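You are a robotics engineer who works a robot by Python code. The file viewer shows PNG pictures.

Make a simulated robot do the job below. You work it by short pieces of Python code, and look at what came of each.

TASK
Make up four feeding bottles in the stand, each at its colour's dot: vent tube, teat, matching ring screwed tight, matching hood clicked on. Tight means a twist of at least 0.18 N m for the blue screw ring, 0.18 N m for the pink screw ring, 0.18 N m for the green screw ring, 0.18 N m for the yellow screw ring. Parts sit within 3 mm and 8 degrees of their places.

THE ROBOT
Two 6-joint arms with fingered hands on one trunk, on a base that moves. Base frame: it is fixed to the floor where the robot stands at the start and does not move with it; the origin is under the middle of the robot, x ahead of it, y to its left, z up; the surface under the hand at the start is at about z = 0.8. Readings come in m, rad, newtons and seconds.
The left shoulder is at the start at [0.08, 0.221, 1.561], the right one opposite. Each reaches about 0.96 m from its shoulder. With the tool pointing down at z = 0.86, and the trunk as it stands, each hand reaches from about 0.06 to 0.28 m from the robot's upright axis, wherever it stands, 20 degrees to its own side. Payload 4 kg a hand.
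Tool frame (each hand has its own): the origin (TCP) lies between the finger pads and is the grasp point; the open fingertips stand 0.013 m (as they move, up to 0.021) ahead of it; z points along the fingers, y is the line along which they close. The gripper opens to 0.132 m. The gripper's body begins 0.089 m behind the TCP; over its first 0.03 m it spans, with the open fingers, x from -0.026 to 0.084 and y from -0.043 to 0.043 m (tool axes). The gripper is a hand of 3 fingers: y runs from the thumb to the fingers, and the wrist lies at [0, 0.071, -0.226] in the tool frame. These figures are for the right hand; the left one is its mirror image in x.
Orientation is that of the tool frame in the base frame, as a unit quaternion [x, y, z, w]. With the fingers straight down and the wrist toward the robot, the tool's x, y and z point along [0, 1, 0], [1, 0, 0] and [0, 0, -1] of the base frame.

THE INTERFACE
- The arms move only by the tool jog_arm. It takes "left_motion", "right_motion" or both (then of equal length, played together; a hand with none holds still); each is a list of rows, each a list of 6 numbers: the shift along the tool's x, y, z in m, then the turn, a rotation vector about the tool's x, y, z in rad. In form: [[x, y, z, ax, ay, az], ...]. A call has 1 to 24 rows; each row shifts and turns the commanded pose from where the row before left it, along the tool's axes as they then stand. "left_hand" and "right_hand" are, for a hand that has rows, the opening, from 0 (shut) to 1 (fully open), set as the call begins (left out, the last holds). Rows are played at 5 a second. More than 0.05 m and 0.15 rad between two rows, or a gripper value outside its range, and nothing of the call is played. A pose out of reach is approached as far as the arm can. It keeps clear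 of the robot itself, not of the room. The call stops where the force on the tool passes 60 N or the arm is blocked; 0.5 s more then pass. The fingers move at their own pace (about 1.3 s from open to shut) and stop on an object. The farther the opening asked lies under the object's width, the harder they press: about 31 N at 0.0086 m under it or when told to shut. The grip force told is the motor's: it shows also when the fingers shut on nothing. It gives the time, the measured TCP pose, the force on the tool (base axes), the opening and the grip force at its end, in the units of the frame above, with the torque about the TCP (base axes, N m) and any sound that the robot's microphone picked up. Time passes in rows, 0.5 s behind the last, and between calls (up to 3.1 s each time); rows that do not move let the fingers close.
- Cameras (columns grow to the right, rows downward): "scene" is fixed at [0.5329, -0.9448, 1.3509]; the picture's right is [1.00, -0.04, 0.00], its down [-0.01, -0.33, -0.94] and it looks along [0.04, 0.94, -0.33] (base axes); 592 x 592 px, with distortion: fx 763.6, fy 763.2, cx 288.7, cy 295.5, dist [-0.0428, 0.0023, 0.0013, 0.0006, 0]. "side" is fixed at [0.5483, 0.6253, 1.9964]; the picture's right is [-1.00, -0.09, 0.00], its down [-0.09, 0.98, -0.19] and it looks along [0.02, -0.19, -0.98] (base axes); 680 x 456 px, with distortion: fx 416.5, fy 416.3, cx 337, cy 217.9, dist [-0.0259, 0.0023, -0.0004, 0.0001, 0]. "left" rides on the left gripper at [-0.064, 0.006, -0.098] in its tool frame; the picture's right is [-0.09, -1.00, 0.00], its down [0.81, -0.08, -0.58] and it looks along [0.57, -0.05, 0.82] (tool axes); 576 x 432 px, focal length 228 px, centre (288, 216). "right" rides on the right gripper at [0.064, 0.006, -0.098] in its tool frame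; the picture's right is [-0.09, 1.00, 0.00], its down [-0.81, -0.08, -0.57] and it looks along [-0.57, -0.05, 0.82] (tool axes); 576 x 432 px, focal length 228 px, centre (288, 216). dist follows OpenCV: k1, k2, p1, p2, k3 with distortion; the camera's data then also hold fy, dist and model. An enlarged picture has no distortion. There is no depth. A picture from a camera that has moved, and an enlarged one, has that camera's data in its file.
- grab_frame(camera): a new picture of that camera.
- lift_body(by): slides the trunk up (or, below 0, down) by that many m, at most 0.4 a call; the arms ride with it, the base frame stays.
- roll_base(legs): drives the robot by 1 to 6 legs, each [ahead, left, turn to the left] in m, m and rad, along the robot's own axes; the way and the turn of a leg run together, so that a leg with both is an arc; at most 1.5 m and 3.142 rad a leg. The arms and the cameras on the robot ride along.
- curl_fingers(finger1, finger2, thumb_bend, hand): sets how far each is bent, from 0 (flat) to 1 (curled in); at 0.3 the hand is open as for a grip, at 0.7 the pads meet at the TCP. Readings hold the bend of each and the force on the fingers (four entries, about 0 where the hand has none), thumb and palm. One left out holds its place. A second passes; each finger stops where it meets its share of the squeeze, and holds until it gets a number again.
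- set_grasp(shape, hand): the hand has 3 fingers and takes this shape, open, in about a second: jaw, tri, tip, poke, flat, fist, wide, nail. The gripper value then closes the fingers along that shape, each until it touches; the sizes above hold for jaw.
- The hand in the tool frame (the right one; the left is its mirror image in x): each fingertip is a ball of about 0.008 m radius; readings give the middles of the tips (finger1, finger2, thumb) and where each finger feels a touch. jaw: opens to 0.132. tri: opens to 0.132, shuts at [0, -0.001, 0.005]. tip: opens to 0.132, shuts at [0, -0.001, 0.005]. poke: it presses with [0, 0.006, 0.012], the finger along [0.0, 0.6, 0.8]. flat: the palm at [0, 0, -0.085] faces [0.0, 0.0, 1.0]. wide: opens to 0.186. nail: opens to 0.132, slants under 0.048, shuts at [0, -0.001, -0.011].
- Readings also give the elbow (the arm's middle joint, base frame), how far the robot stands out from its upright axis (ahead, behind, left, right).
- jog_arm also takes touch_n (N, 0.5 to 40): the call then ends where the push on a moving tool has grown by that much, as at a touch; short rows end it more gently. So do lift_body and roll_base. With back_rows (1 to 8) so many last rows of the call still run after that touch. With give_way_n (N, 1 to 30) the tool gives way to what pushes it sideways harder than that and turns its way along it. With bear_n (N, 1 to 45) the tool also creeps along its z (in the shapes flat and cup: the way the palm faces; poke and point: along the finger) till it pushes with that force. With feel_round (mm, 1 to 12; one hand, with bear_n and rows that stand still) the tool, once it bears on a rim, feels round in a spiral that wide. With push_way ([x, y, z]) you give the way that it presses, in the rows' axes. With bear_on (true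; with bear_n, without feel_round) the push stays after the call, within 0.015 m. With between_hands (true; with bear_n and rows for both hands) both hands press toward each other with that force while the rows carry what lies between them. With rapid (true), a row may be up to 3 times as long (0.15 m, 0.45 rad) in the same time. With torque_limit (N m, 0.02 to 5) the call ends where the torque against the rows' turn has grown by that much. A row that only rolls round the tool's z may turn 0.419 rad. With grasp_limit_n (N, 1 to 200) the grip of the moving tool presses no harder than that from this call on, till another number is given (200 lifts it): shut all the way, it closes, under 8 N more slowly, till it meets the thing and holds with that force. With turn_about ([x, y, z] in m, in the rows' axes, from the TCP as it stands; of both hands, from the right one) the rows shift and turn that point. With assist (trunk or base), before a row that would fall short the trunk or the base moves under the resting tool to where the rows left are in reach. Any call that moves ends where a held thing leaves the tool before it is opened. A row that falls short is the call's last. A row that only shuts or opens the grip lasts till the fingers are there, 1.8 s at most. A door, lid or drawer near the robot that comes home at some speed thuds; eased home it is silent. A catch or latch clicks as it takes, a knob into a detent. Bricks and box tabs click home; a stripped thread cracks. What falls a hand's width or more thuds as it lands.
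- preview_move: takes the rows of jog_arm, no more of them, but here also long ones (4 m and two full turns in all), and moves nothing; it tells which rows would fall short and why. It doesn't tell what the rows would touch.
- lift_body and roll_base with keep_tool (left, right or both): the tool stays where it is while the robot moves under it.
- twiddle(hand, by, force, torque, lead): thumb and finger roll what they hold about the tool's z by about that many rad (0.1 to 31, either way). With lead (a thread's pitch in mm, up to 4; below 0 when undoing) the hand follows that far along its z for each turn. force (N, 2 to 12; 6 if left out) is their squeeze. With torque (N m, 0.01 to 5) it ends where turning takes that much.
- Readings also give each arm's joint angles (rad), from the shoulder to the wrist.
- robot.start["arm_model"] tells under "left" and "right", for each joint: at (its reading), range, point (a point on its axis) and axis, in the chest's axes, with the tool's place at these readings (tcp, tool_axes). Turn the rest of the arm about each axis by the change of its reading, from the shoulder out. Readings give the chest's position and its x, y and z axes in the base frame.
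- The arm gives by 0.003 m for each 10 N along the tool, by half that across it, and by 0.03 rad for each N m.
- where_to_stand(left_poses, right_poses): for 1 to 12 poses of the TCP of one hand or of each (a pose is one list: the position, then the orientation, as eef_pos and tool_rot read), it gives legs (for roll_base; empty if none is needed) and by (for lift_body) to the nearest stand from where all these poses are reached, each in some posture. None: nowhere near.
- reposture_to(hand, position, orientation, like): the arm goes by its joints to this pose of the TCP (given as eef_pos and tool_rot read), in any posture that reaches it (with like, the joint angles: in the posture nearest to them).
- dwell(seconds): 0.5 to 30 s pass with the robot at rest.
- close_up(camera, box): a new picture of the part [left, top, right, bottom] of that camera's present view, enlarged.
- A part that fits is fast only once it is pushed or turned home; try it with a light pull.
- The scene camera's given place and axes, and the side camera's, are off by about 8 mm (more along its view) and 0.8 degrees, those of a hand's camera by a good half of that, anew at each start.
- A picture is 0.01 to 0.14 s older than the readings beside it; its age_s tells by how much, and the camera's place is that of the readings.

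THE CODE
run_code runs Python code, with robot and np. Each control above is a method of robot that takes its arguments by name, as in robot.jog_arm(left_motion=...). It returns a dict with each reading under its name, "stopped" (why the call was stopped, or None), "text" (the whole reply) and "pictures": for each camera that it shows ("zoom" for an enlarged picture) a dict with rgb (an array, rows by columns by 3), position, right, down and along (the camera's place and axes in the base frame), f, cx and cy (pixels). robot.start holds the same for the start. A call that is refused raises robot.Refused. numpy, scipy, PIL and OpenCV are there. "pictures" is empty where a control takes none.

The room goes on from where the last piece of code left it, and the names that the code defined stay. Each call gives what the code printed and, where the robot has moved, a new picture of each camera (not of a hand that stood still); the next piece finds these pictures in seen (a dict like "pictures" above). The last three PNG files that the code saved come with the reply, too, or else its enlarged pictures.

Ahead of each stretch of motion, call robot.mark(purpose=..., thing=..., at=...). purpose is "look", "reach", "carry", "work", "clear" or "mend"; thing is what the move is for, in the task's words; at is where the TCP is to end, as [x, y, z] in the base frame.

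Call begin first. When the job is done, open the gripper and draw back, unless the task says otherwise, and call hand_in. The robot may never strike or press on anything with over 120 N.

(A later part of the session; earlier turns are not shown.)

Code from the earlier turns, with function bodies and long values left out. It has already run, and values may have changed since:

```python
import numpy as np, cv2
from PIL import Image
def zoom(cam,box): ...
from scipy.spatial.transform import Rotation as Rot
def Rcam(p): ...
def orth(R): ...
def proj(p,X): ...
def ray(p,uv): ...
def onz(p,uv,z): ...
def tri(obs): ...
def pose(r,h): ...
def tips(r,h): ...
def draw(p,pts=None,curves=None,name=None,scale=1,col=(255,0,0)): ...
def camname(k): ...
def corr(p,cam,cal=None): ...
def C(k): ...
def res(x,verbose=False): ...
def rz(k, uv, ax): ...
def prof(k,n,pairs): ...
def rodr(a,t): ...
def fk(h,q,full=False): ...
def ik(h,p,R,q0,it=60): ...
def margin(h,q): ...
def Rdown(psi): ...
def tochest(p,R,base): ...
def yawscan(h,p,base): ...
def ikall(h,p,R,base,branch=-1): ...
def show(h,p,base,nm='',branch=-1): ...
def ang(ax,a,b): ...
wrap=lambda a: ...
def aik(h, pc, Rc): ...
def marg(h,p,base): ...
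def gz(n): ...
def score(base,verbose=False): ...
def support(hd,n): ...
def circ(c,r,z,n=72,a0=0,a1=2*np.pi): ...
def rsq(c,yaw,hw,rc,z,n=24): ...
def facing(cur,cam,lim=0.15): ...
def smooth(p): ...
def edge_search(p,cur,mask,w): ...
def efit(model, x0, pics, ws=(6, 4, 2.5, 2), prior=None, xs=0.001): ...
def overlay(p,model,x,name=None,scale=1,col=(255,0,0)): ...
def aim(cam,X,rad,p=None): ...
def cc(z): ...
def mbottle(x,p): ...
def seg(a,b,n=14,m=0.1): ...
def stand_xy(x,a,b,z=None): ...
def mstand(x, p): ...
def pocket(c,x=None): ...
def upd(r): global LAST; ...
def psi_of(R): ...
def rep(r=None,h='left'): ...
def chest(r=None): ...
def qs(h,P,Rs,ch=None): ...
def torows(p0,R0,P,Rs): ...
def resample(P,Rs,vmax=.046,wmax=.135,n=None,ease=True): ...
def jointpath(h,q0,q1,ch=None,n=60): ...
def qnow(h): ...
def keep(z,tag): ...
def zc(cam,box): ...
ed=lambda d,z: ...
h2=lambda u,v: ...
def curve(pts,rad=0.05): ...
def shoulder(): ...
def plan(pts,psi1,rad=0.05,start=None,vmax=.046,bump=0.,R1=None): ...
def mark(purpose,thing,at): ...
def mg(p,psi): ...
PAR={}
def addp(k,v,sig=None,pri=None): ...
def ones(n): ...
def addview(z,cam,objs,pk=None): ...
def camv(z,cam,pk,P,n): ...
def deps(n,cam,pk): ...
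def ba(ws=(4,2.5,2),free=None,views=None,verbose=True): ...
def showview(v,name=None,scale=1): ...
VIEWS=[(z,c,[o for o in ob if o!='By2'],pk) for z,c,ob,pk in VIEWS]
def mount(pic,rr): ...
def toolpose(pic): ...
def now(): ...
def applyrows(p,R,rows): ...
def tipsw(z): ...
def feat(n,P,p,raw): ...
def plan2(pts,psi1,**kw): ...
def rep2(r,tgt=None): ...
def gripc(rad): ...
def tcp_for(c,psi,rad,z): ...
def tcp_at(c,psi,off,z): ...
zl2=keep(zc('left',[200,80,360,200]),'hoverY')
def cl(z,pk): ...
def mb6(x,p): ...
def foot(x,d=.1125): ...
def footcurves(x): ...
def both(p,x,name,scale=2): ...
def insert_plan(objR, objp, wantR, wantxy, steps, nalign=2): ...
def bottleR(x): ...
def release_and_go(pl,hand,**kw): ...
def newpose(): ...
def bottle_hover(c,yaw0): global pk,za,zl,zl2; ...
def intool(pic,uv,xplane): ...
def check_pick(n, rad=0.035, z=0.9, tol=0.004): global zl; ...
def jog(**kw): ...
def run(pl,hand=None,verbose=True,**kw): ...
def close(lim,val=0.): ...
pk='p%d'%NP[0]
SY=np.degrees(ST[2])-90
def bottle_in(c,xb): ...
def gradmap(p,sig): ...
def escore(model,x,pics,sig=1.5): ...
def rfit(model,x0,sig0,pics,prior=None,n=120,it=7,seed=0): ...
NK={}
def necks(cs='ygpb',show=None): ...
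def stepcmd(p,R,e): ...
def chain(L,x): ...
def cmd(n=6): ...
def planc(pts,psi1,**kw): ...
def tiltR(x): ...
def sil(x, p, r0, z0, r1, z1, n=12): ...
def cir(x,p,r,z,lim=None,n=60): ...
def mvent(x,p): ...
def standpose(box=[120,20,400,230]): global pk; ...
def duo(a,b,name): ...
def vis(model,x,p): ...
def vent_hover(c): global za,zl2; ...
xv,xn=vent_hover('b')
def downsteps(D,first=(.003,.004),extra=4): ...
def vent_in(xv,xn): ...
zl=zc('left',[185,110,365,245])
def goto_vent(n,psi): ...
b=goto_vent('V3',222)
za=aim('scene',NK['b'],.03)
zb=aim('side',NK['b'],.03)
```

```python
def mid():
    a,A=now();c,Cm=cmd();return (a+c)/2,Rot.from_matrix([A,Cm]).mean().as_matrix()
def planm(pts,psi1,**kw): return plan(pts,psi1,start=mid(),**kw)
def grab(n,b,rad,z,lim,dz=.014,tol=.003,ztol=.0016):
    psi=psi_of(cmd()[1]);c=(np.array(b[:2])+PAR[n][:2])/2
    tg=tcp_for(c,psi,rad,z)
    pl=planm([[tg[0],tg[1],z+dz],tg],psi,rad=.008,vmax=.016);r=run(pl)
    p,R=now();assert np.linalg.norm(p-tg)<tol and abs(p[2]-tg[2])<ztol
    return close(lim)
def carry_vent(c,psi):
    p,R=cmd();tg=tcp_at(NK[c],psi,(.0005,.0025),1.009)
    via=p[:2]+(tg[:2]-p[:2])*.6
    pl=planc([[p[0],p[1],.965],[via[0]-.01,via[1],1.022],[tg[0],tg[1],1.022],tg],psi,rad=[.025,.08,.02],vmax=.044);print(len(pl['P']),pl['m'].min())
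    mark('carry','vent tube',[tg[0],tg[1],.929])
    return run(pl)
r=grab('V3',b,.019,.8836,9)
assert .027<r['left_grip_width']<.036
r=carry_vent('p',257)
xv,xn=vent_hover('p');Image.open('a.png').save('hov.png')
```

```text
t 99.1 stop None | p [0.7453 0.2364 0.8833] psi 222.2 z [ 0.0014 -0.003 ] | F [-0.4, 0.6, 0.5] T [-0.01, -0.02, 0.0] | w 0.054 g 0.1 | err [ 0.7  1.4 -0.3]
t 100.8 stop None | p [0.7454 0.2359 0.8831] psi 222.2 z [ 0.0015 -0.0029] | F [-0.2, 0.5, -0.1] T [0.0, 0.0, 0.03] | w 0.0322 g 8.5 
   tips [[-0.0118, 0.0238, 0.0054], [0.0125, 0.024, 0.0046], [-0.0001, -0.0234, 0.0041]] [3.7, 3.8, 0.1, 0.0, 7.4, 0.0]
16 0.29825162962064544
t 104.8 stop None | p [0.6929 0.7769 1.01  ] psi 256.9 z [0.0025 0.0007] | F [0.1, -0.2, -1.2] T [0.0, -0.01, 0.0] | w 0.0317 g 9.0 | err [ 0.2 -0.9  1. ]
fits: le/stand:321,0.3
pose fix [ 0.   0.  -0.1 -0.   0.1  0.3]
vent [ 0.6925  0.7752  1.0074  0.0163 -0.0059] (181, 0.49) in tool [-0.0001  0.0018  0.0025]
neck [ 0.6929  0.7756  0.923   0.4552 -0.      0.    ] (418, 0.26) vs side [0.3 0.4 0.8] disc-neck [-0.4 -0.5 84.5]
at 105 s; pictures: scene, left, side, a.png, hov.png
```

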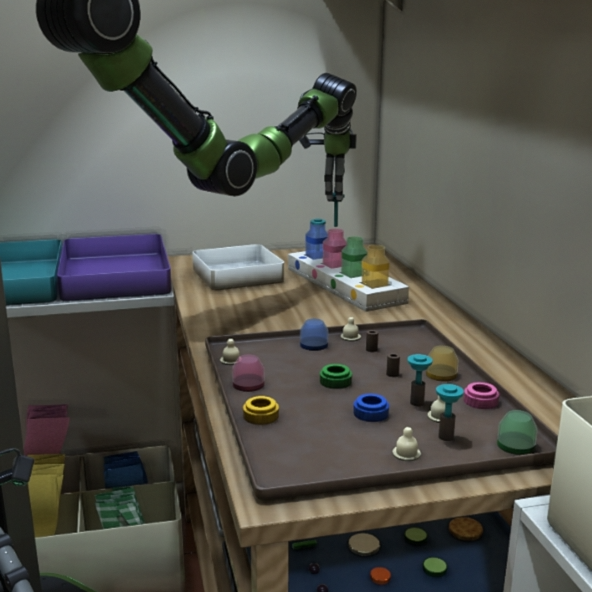

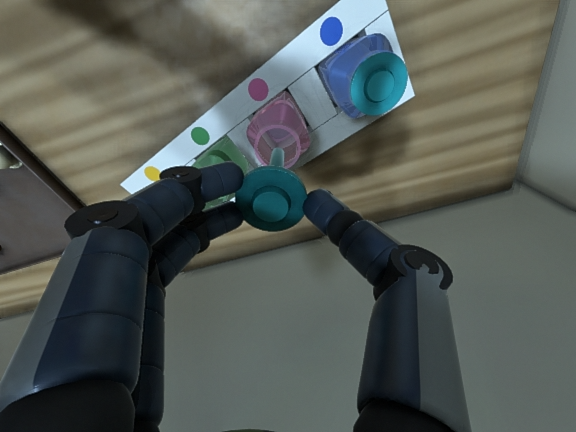

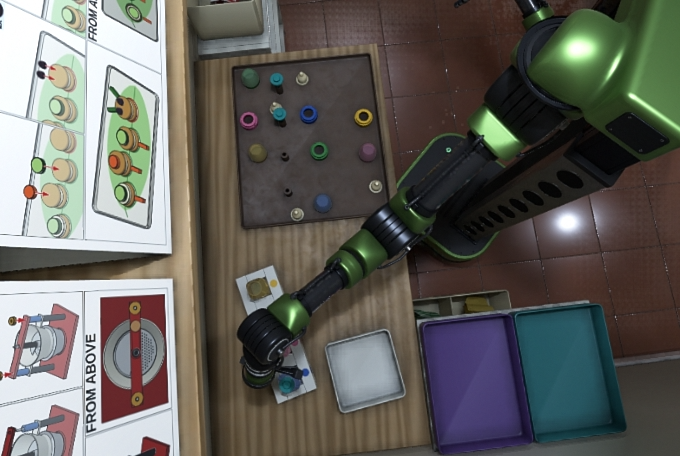

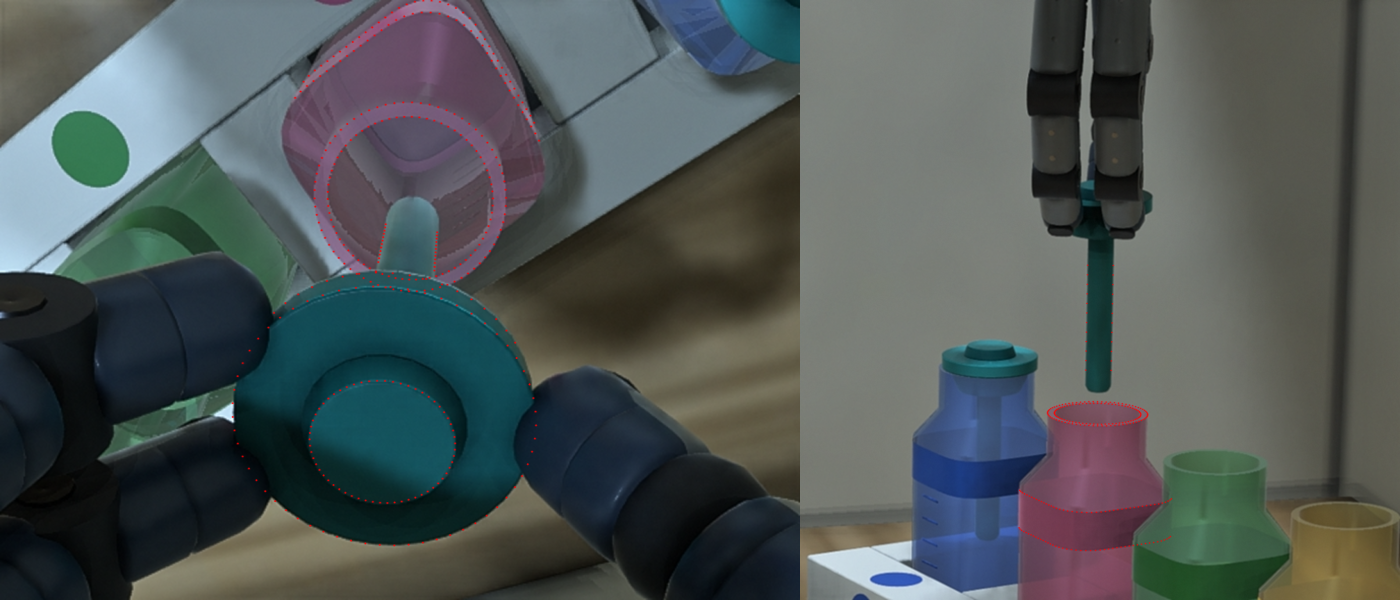

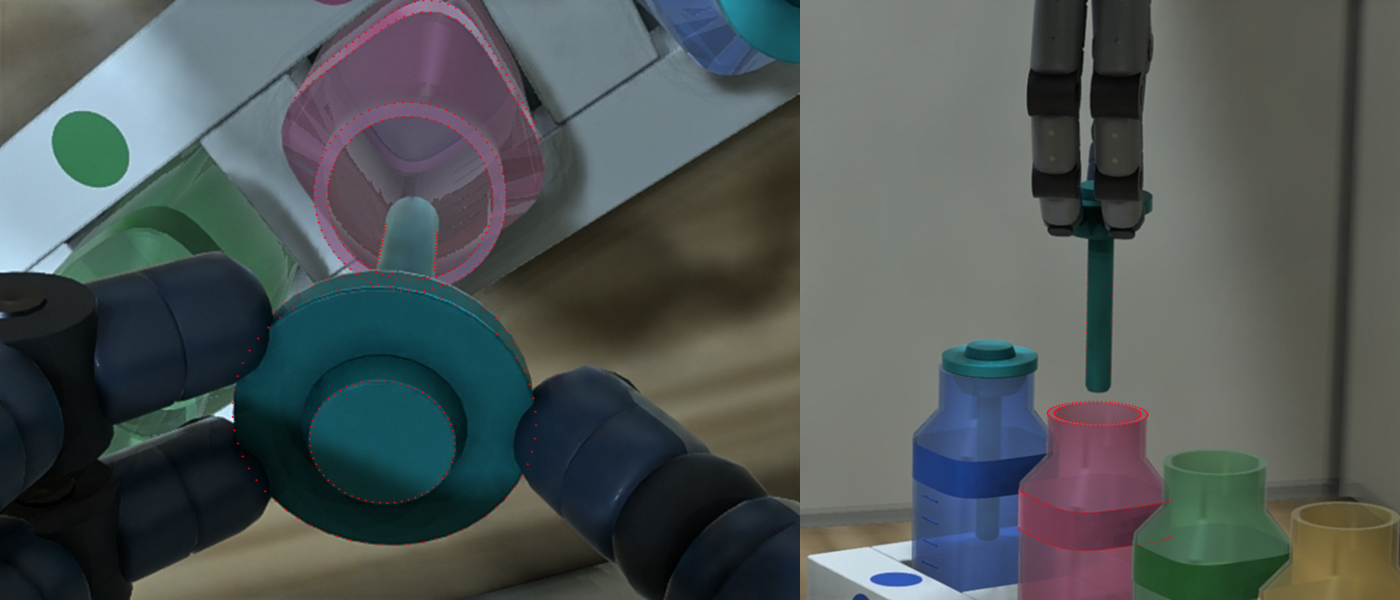

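```python
import os
_showview=showview
def showview(v,name=None,scale=1):
    im=_showview(v,None,scale)
    if name=='pick.png': Image.fromarray(im).save('pick.jpg')
    elif name: Image.fromarray(im).save(name)
    return im
def duo(a,b,name,H=480):
    f=lambda a:cv2.resize(a,(int(a.shape[1]*H/a.shape[0]),H),interpolation=cv2.INTER_AREA)
    Image.fromarray(np.hstack([f(a),f(b)])).save('view.png' if name=='a.png' else name)
NK['b']=np.array([0.6557,0.8522,0.9229]);NK['p']=xn[:3].copy()
e=vent_in(xv,xn);assert abs(e)<.0025
b=goto_vent('V2',208)
r=grab('V2',b,.019,.8836,9)
assert .027<r['left_grip_width']<.036
r=carry_vent('g',250)
xv,xn=vent_hover('g')
```

```text
t 109.5 stop stopped in row 20 (left hand): the force on the tool changed by as much as was asked; the commanded pose now lies on the row's line, as far along as the tool got | p [0.6944 0.7763 0.9306] psi 256.9 z [-0.0007 -0.0177] | F [-0.7, -0.3, 0.1] T [0.01, 0.0, 0.03] | w 0.0317 g 9.1 | err [ 1.  -1.1  4.9]
   > stopped in row 20 (left hand): the force on the tool changed by as much as was asked; the commanded pose now lies on the row's line, as far along as the tool got
sunk beyond -0.8 [4.3, 4.1, 0.0, 0.0, 7.7, 0.1]
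18 0.39352345295391267
t 115.4 stop None | p [0.7665 0.1263 0.9047] psi 208.1 z [-0.004   0.0003] | F [0.5, -0.7, 0.1] T [-0.02, -0.02, 0.01] | w 0.0539 g 0.0 | err [ 0.2 -0.5 -0.3]
fits: le/V2:72,0.2
V2 seen off by [ 0.3 -0.6]
t 116.4 stop None | p [0.7654 0.1265 0.8832] psi 208.2 z [ 0.0045 -0.0007] | F [0.9, -0.2, -0.4] T [0.02, 0.01, 0.03] | w 0.0539 g 0.0 | err [-1.  -0.1 -0.4]
t 118.1 stop None | p [0.7654 0.1266 0.8831] psi 208.2 z [ 0.0043 -0.0007] | F [-0.3, -0.7, 1.1] T [0.0, 0.01, -0.02] | w 0.0327 g 5.9 
   tips [[-0.0122, 0.0244, 0.0048], [0.012, 0.0241, 0.0044], [0.0003, -0.0237, 0.0042]] [2.1, 2.6, 0.0, 0.0, 4.6, 0.0]
17 0.3043398306223535
t 122.6 stop None | p [0.73   0.7054 1.0081] psi 249.8 z [-0.     -0.0004] | F [0.0, 0.1, -0.2] T [-0.03, -0.01, 0.01] | w 0.0327 g 8.4 | err [ 0.5  1.4 -0.9]
fits: le/stand:250,0.3
pose fix [-0.2 -0.2 -0.6  1.3 -0.2 -0.4]
vent [ 0.7281  0.7043  1.0068  0.0096 -0.002 ] (182, 0.42) in tool [-0.0014  0.0017  0.0013]
neck [ 0.7294  0.7018  0.9232  0.4568 -0.0003 -0.0002] (420, 0.26) vs side [0.3 0.3 1. ] disc-neck [-1.3  2.6 83.7]
at 123 s; pictures: scene, left, side, view.png
```

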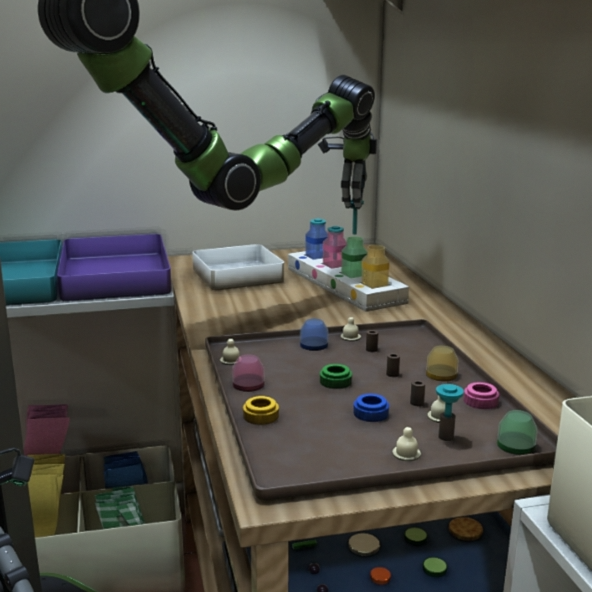

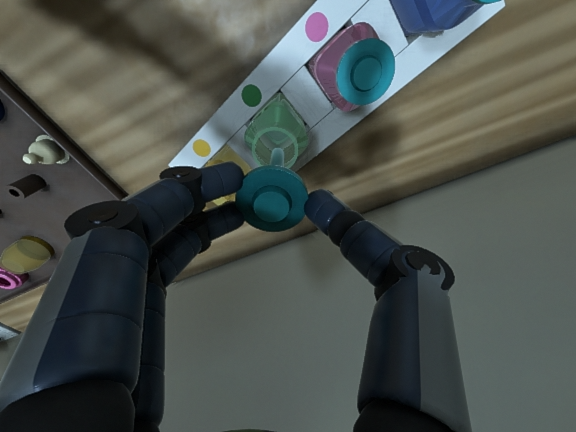

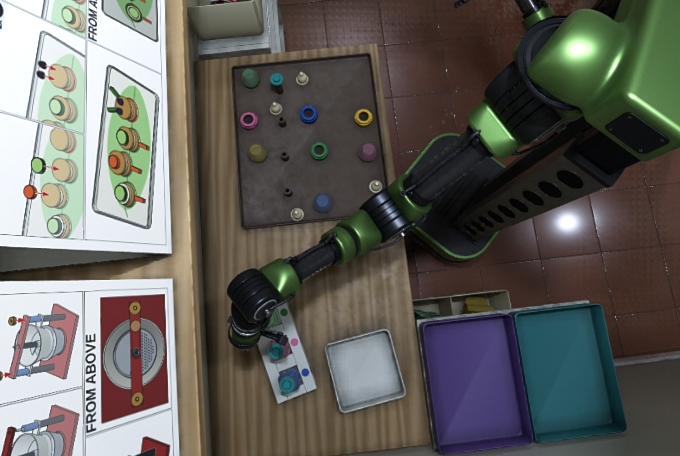

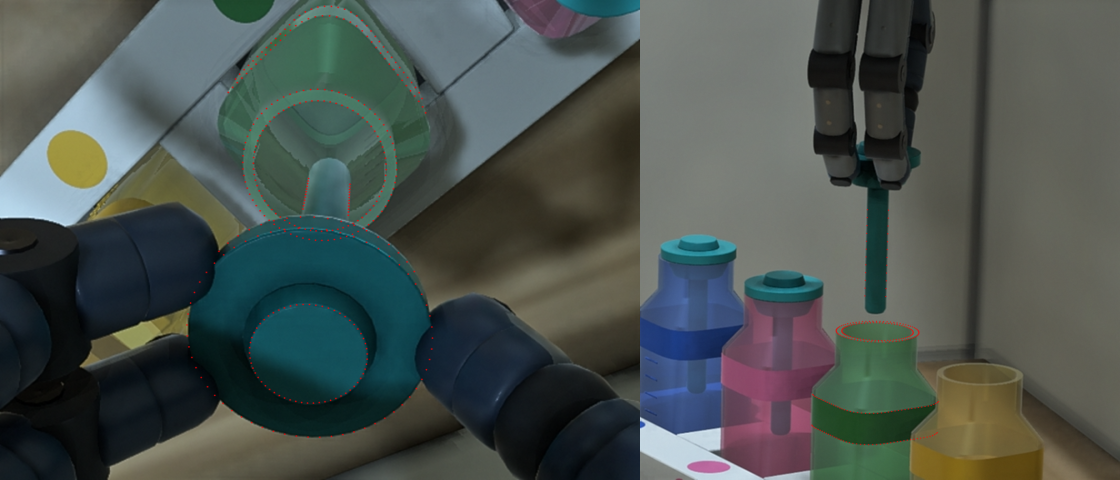

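```python
NK['g']=xn[:3].copy()
e=vent_in(xv,xn-np.array([.0007,0,0,0,0,0]));assert abs(e)<.0025
b=goto_vent('V1',200)
r=grab('V1',b,.019,.8836,9)
assert .027<r['left_grip_width']<.036
r=carry_vent('y',243)
xv,xn=vent_hover('y')
```

```text
t 127.6 stop stopped in row 21 (left hand): the force on the tool changed by as much as was asked; the commanded pose now lies on the row's line, as far along as the tool got | p [0.73   0.7021 0.9297] psi 249.8 z [-0.0029 -0.0086] | F [-0.3, 0.2, 2.3] T [-0.01, 0.04, 0.02] | w 0.0327 g 9.1 | err [-0.6 -0.8  5. ]
   > stopped in row 21 (left hand): the force on the tool changed by as much as was asked; the commanded pose now lies on the row's line, as far along as the tool got
sunk beyond -0.9 [4.2, 4.1, 0.0, 0.1, 7.3, 0.1]
18 0.38155053199049904
t 133.4 stop None | p [0.7912 0.0188 0.9073] psi 200.3 z [ 0.0005 -0.0014] | F [0.3, -1.0, 1.0] T [0.01, 0.0, 0.0] | w 0.054 g 0.1 | err [ 3.6 -0.3  2.3]
fits: le/V1:71,0.1
V1 seen off by [ 1.8 -1.1]
t 134.5 stop None | p [0.7871 0.0198 0.8825] psi 200.3 z [ 0.0008 -0.0009] | F [-0.3, -0.2, 0.4] T [0.02, 0.03, -0.02] | w 0.054 g 0.1 | err [-1.4  1.3 -1.1]
t 136.1 stop None | p [0.7871 0.0198 0.8824] psi 200.3 z [ 0.001  -0.0012] | F [0.4, 0.4, 0.3] T [0.0, -0.03, 0.02] | w 0.0328 g 5.2 
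   tips [[-0.0121, 0.0226, 0.0041], [0.0123, 0.0246, 0.0049], [-0.0001, -0.0238, 0.0026]] [1.6, 2.5, 0.0, 0.0, 4.1, 0.0]
18 0.31194752988370156
t 141.1 stop None | p [0.7648 0.6264 1.0068] psi 242.7 z [-0.0036  0.0015] | F [0.4, 0.2, 0.5] T [0.02, -0.01, -0.01] | w 0.0322 g 9.0 | err [-2.2 -2.  -2.2]
fits: le/stand:181,0.2
pose fix [ 0.7  0.4 -0.6 -0.3  1.9  0.6]
vent [0.7666 0.6251 1.0063 0.0179 0.0142] (181, 0.5) in tool [0.0022 0.0003 0.0005]
neck [ 0.7663  0.626   0.9234  0.4712  0.0002 -0.0006] (435, 0.24) vs side [-0.   0.1  1.2] disc-neck [ 0.3 -0.9 83. ]
at 141 s; pictures: scene, left, side, view.png
```

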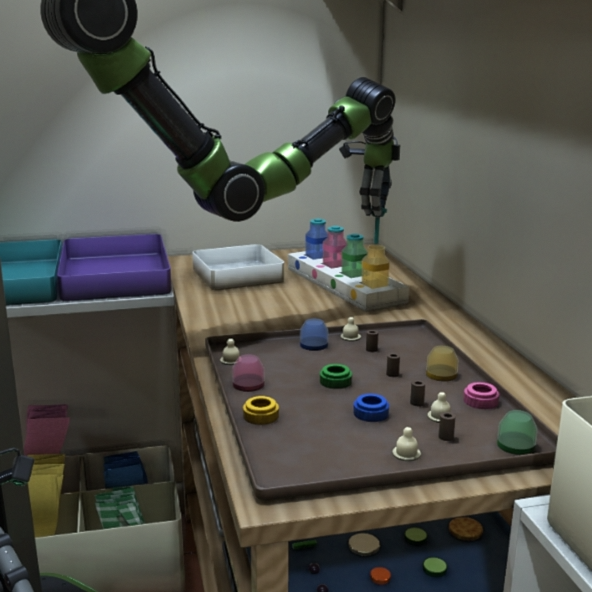

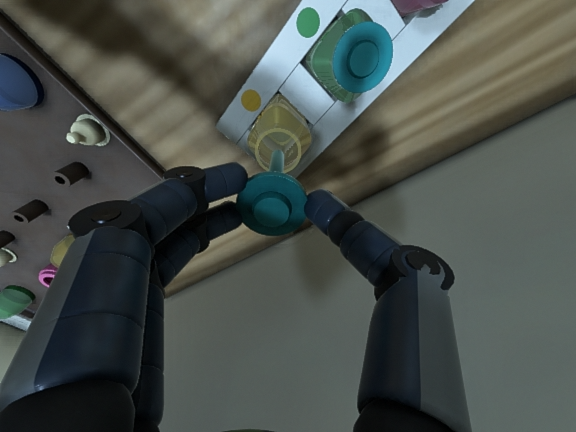

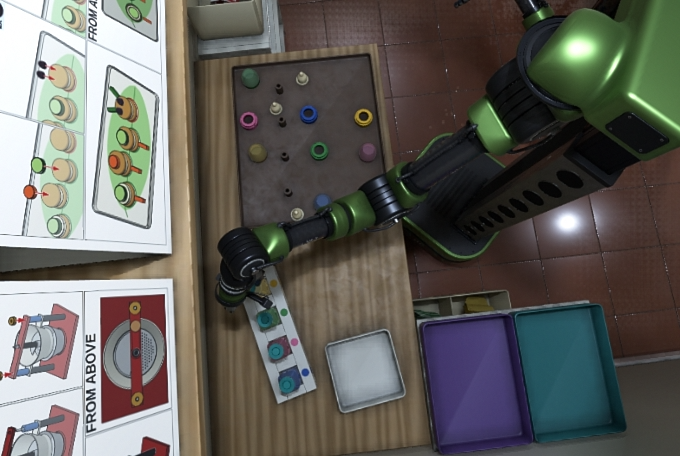

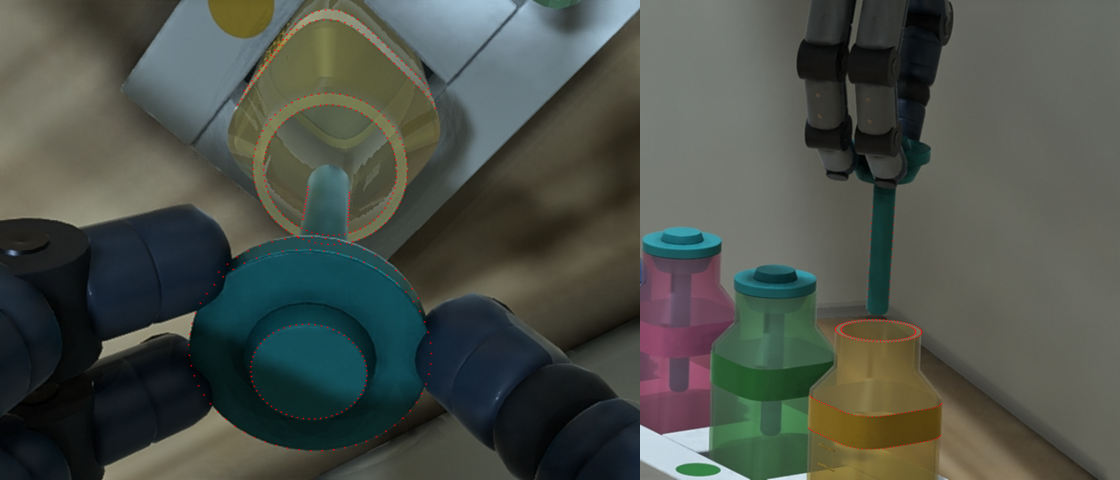

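```python
NK['y']=xn[:3].copy()
p,R=now()
for uv in [(835-640,182),(888-640,190)]:
    o,d=ray(cc(za),np.array(uv)*592/480);o=R.T@(o-p);d=R.T@d;print('nail',o+d*(.028-o[1])/d[1])
e=vent_in(xv,xn);assert abs(e)<.0025
z_a=aim('side',[*PAR['T3'],.81],.04);z_b=aim('side',[*PAR['T4'],.81],.04);z_c=aim('scene',[*PAR['T4'],.82],.04)
def rimlines(zt,off):
    a=np.array([0.8483,0.459]);b=np.array([0.4165,0.3761]);u=(a-b)/np.linalg.norm(a-b);n=np.array([-u[1],u[0]])
    return [seg([*(b-n*off),zt],[*(a-n*off),zt],200,0),seg([*(b+u*off),zt],[*(b+u*off-n*.5),zt],200,0)]
ims=[]
for z in (z_a,z_b,z_c):
    q=cc(z);im=draw(q,curves=rimlines(.818,0));q['rgb']=im;ims.append(cv2.resize(im,(int(im.shape[1]*455/im.shape[0]),455)))
Image.fromarray(np.hstack(ims)).save('rim.png')
for n,ps in [('T3',(200,205,210,215,220)),('T4',(240,250,260,270,280))]:
    print(n,[(a,mg([*PAR[n],.8225],a),mg([*PAR[n],.87],a)) for a in ps])
```

```text
nail [-0.0111  0.028   0.0122]
nail [0.013  0.028  0.0132]
t 145.9 stop stopped in row 21 (left hand): the force on the tool changed by as much as was asked; the commanded pose now lies on the row's line, as far along as the tool got | p [0.7659 0.6283 0.9287] psi 242.8 z [ 0.014  -0.0151] | F [-0.3, -0.6, 1.3] T [-0.02, 0.03, 0.04] | w 0.0324 g 8.9 | err [1.4 1.  4.6]
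   > stopped in row 21 (left hand): the force on the tool changed by as much as was asked; the commanded pose now lies on the row's line, as far along as the tool got
sunk beyond -0.5 [3.5, 5.5, 0.1, 0.0, 8.0, 0.0]
T3 [(200, (-0.03, 5), (-0.04, 5)), (205, (0.08, 5), (0.06, 5)), (210, (0.19, 5), (0.16, 5)), (215, (0.3, 5), (0.26, 5)), (220, (0.4, 5), (0.35, 5))]
T4 [(240, (0.34, 2), (0.2, 2)), (250, (0.36, 2), (0.22, 2)), (260, (0.26, 4), (0.16, 4)), (270, (0.15, 4), (0.04, 4)), (280, (0.04, 4), (-0.07, 4))]
at 146 s; pictures: scene, left, side, rim.png
```

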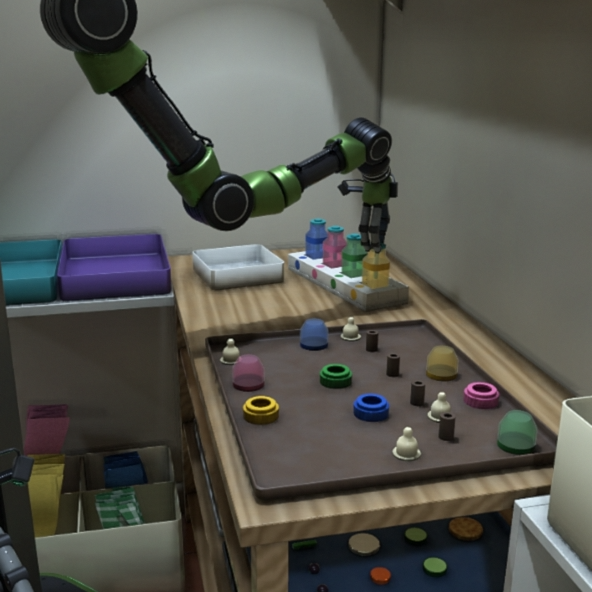

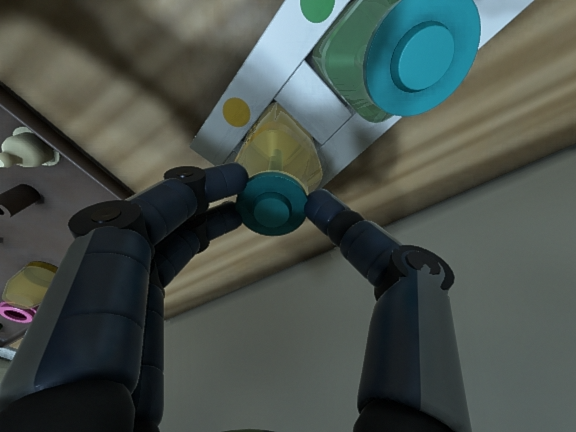

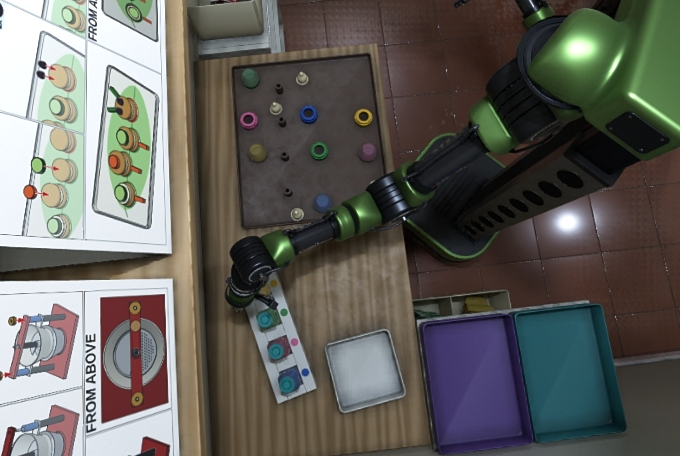

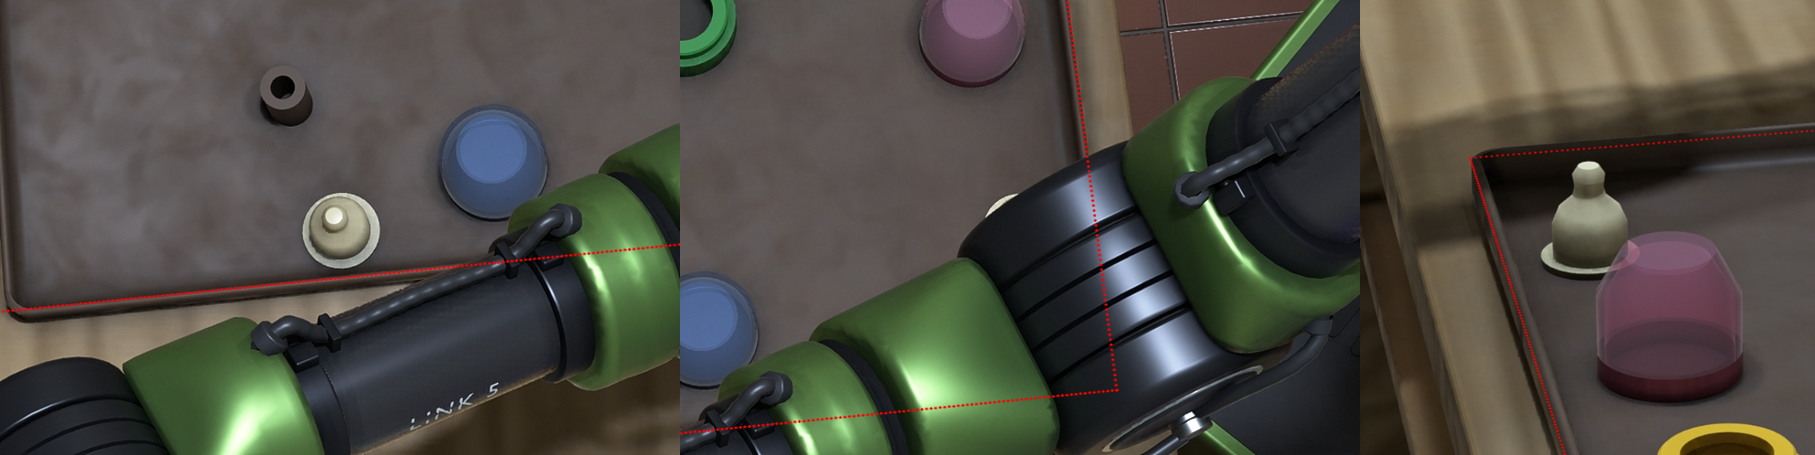

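```python
def goto_part(n,psi,rad,zh,hand,thing,zg,zup=.972,zlook=None,vias=None):
    p,R=cmd();tg=tcp_for(PAR[n],psi,rad,zh)
    pts=[[p[0],p[1],zup]]+(vias if vias is not None else [[tg[0]+(p[0]-tg[0])*.3,tg[1]+(p[1]-tg[1])*.3,.93]])+[[tg[0],tg[1],zh+.035],tg]
    pl=planc(pts,psi,rad=[.012]+[.08]*(len(pts)-3)+[.03]);print(len(pl['rows']),pl['m'].min())
    mark('reach',thing,[tg[0],tg[1],zg])
    r=release_and_go(pl,hand)
    return check_pick(n,z=zlook or .82)
b=goto_part('T3',210,.0145,.858,.33,'teat',.8228,vias=[[.74,.55,.965]])
VP={}
def mdisc(x,p):
    s=PAR['V'];return [cir(x,p,s[0],0),cir(x,p,s[2],s[3]-s[1])]
def discs(cs='ygpb'):
    for c in cs:
        z=cc(aim('side',NK[c],.045));z0=NK[c][2]+.0042
        x,st,sc=rfit(mdisc,[*NK[c][:2],z0,0,0],[.001,.001,.00001,.0001,.0001],[z],prior=lambda y:(y[2:]-[z0,0,0])/[.00002,.001,.001],n=50,it=5)
        VP[c]=x[:3].copy();print(c,x[:3],'off neck',((x[:2]-NK[c][:2])*1000).round(1),st)
discs()
Image.open('pick.jpg').save('view.png')
```

```text
9 0.15639552428806214
t 149.7 stop None | p [0.6926 0.4052 0.8587] psi 210.1 z [0.0011 0.002 ] | F [0.7, 0.7, 0.2] T [-0.02, -0.02, -0.03] | w 0.0443 g 0.1 | err [0.6 1.3 0.7]
fits: le/T3:37,0.2
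T3 seen off by [0.2 0.2]
y [0.7676 0.6259 0.9276] off neck [ 1.3 -0.1] (122, 0.23)
g [0.729  0.7011 0.9274] off neck [-0.5 -0.6] (123, 0.02)
p [0.6927 0.7755 0.9272] off neck [-0.2 -0.1] (123, 0.21)
b [0.6568 0.8519 0.9271] off neck [ 1.1 -0.3] (123, 0.24)
at 150 s; pictures: scene, left, side, view.png
```

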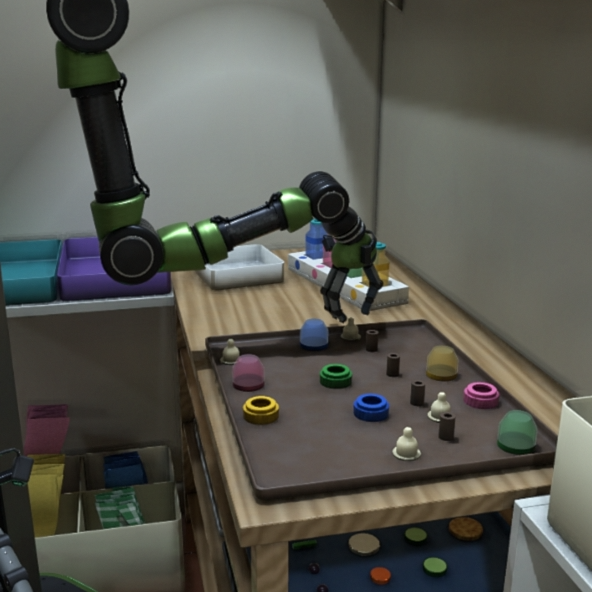

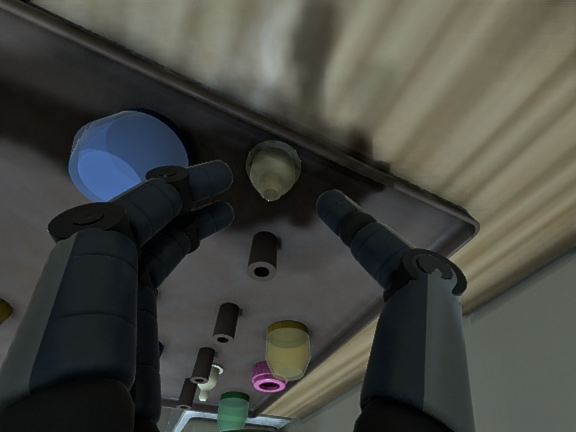

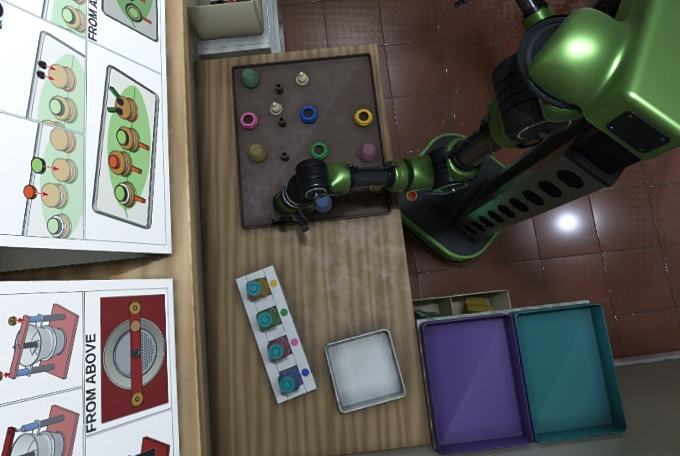

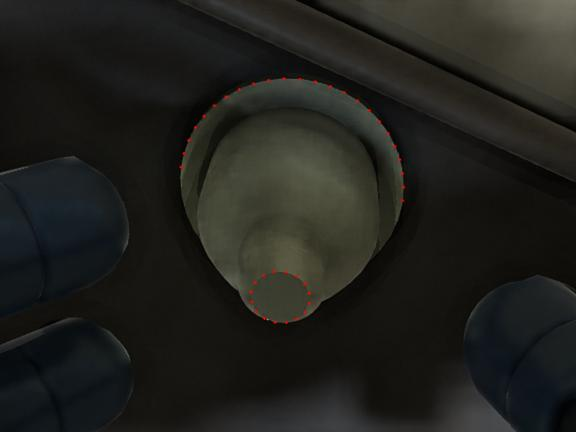

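```python
r=grab('T3',b,.0145,.8228,8,dz=.022)
zl=zc('left',[185,130,365,265]);za=aim('scene',[*b[:2],.83],.04)
duo(zl['rgb'],za['rgb'],'a.png');print(r['left_touch'])
```

```text
t 151.0 stop None | p [0.6934 0.404  0.823 ] psi 210.1 z [-0.0009  0.0015] | F [-0.3, 0.3, 0.2] T [0.01, -0.02, 0.0] | w 0.0443 g 0.1 | err [ 1.3 -0.1  0.2]
t 152.6 stop None | p [0.6935 0.4038 0.8231] psi 210.1 z [-0.0006  0.0016] | F [0.6, -0.1, -0.1] T [0.0, -0.02, -0.01] | w 0.0224 g 5.7 
   tips [[-0.0121, 0.0203, 0.0055], [0.0115, 0.0194, 0.0056], [0.0002, -0.0197, 0.0036]] [2.0, 2.9, 0.0, 0.0, 5.0, 0.0]
[[-0.0073, 0.0139, 0.0049], [0.0064, 0.0146, 0.0043], [-0.0011, -0.0117, 0.004]]
at 153 s; pictures: scene, left, side, view.png
```

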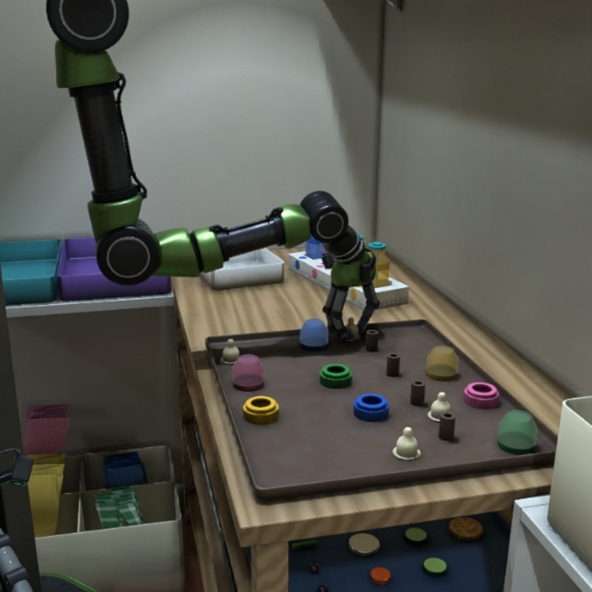

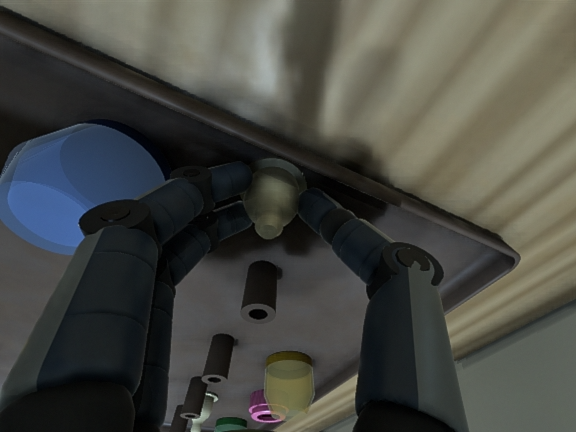

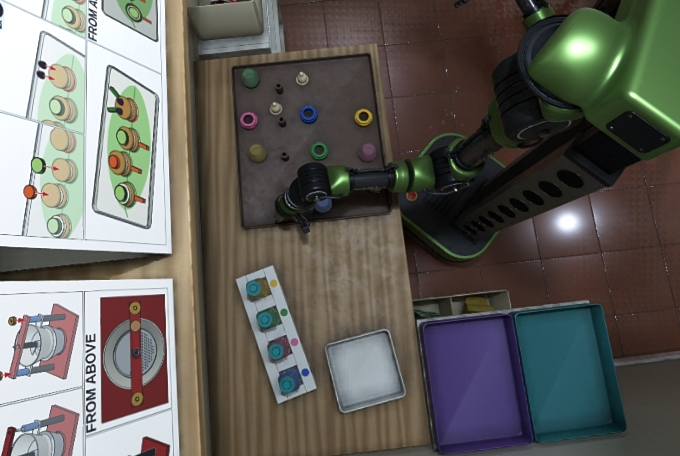

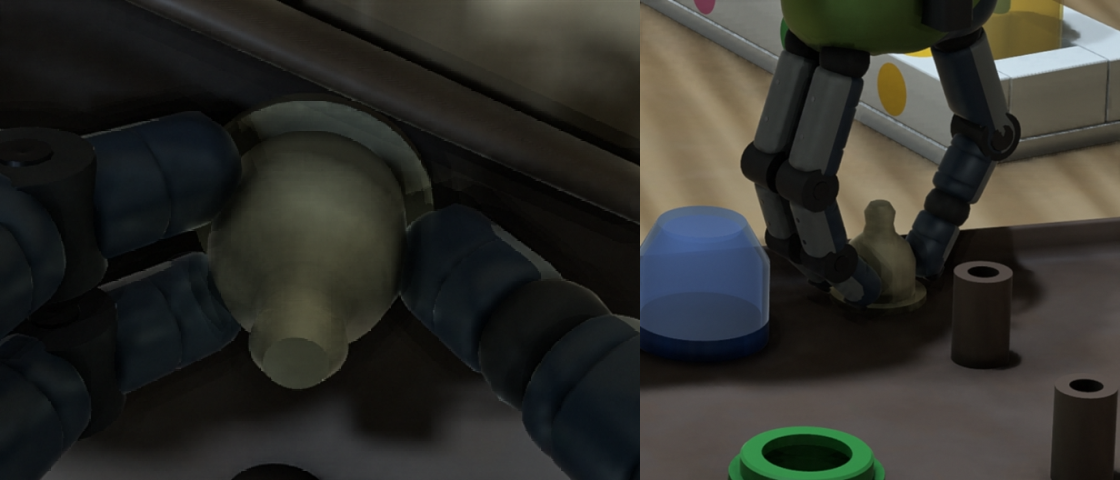

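```python
def mteat(x,p):
    s=PAR['T'];h=s[3]-s[1]
    if p.get('cam')=='left': return [cir(x,p,s[0],0,.1),cir(x,p,s[0],-.003,.4),cir(x,p,.0145,0,.4),cir(x,p,s[2],h,None,30)]
    return [cir(x,p,s[0],0,-.1),cir(x,p,s[0],-.003,0)]
def mdisc2(x,p):
    s=PAR['V']
    if p.get('cam')=='left': return [cir(x,p,s[0],0,.4),cir(x,p,s[0],-.0042,.5)]
    return [cir(x,p,s[0],0,-.2),cir(x,p,s[0],-.0042,0)]
def carry_teat(c,psi,vias=None):
    p,R=cmd();tg=tcp_at(VP[c],psi,(0,.002),.9545)
    via=p[:2]+(tg[:2]-p[:2])*.5
    pts=[[p[0],p[1],.895]]+(vias or [[via[0]-.015,via[1],.975]])+[[tg[0],tg[1],.975],tg]
    pl=planc(pts,psi,rad=[.025]+[.07]*(len(pts)-3)+[.02],vmax=.044);print(len(pl['P']),pl['m'].min())
    mark('carry','teat',[tg[0],tg[1],.944])
    return run(pl)
def teat_hover(c):
    global zl2,za
    standpose([100,0,420,240]);p,R=now()
    zl2=keep(zc('left',[195,125,355,245]),'t');za=keep(aim('scene',VP[c]+[0,0,.01],.03),'t')
    pics=[cl(zl2,pk),cc(za)]
    xt,st,sc=rfit(mteat,[*(p+R@[0,.002,.0137]),0,0],[.001,.001,.001,.02,.02],pics,n=80,it=6)
    print('teat',xt,st,'in tool',R.T@(xt[:3]-p))
    xd,st=efit(mdisc2,[*VP[c],0,0],pics,prior=lambda y:np.r_[(y[:3]-VP[c])/.0002,y[3:]/.001],ws=(5,3,2))
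    print('disc',xd,st,'vs side',((xd[:3]-VP[c])*1000).round(1),'teat-disc',((xt[:3]-xd[:3])*1000).round(1))
    duo(*[draw(q,curves=vis(mteat,xt,q)+vis(mdisc2,xd,q),scale=2) for q in pics],'a.png',H=560)
    return xt,xd
r=carry_teat('b',260)
xt,xd=teat_hover('b')
```

```text
14 0.1520706767554545
t 156.8 stop None | p [0.6591 0.8545 0.9565] psi 259.9 z [-0.0037  0.0007] | F [0.3, -1.0, 0.5] T [0.01, 0.03, 0.01] | w 0.0219 g 7.7 | err [1.9 0.6 2. ]
fits: le/stand:245,0.2
pose fix [-0.7 -0.4  0.8  1.  -0.3 -0.3]
teat [0.6575 0.8525 0.9418 0.0337 0.0286] (132, 0.31) in tool [-0.0012  0.0022  0.0147]
disc [0.6573 0.8521 0.9279 0.     0.0001] (101, 0.49) vs side [0.4 0.2 0.8] teat-disc [ 0.2  0.4 13.9]
at 157 s; pictures: scene, left, side, view.png
```

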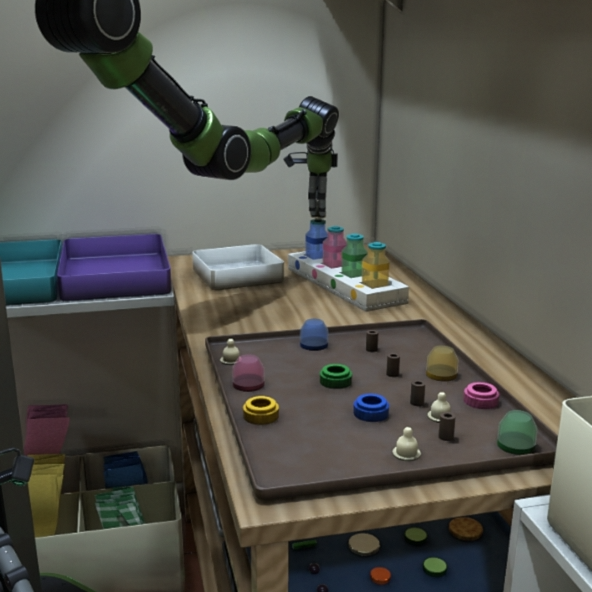

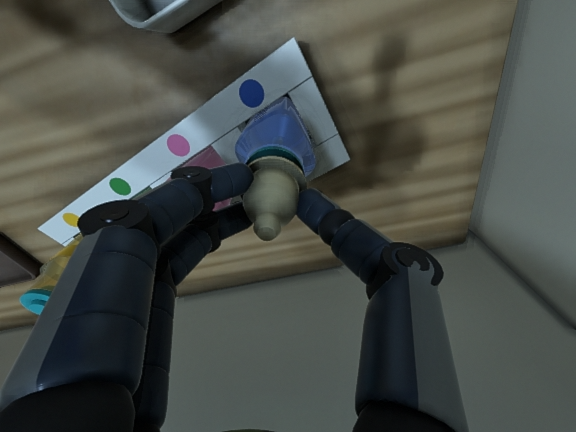

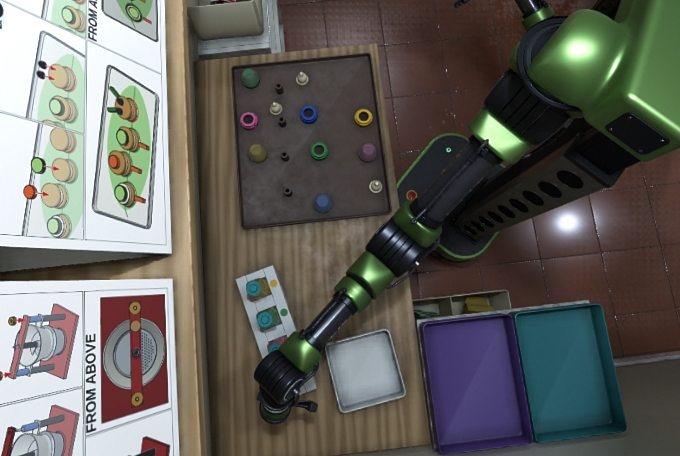

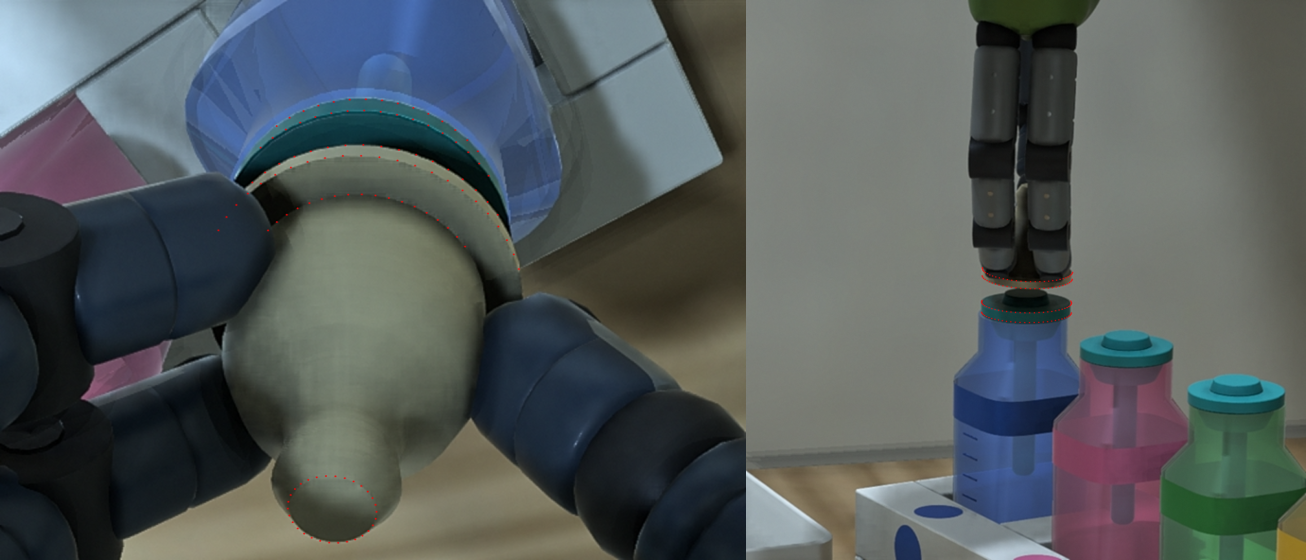

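```python
def teat_on(c,xt,xd):
    D=xt[2]-xd[2]-.003;tgt=(xd[:2]+VP[c][:2]+NK[c][:2])/3
    pl=insert_plan(tiltR(xt),xt[:3],np.eye(3),tgt,[D*.2,D*.2,D*.2,D*.17,D*.13,D*.1]+[.001]*5,nalign=2)
    z0=now()[0][2];r=run(pl,touch_n=2.5);e=z0-now()[0][2]-D;print('sunk beyond',round(e*1000,1),r['left_finger forces']);return e
e=teat_on('b',xt,xd)
zl=zc('left',[195,125,355,245]);za=aim('scene',VP['b'],.03)
duo(zl['rgb'],za['rgb'],'a.png')
```

```text
t 159.2 stop stopped in row 10 (left hand): the force on the tool changed by as much as was asked; the commanded pose now lies on the row's line, as far along as the tool got | p [0.6567 0.8543 0.9454] psi 259.8 z [ 0.0244 -0.035 ] | F [-0.7, 0.8, 1.3] T [0.01, -0.03, 0.01] | w 0.0217 g 7.9 | err [-1.1 -0.3  4.9]
   > stopped in row 10 (left hand): the force on the tool changed by as much as was asked; the commanded pose now lies on the row's line, as far along as the tool got
sunk beyond 0.2 [3.7, 4.5, 0.0, 0.0, 7.6, 0.1]
at 159 s; pictures: scene, left, side, view.png
```

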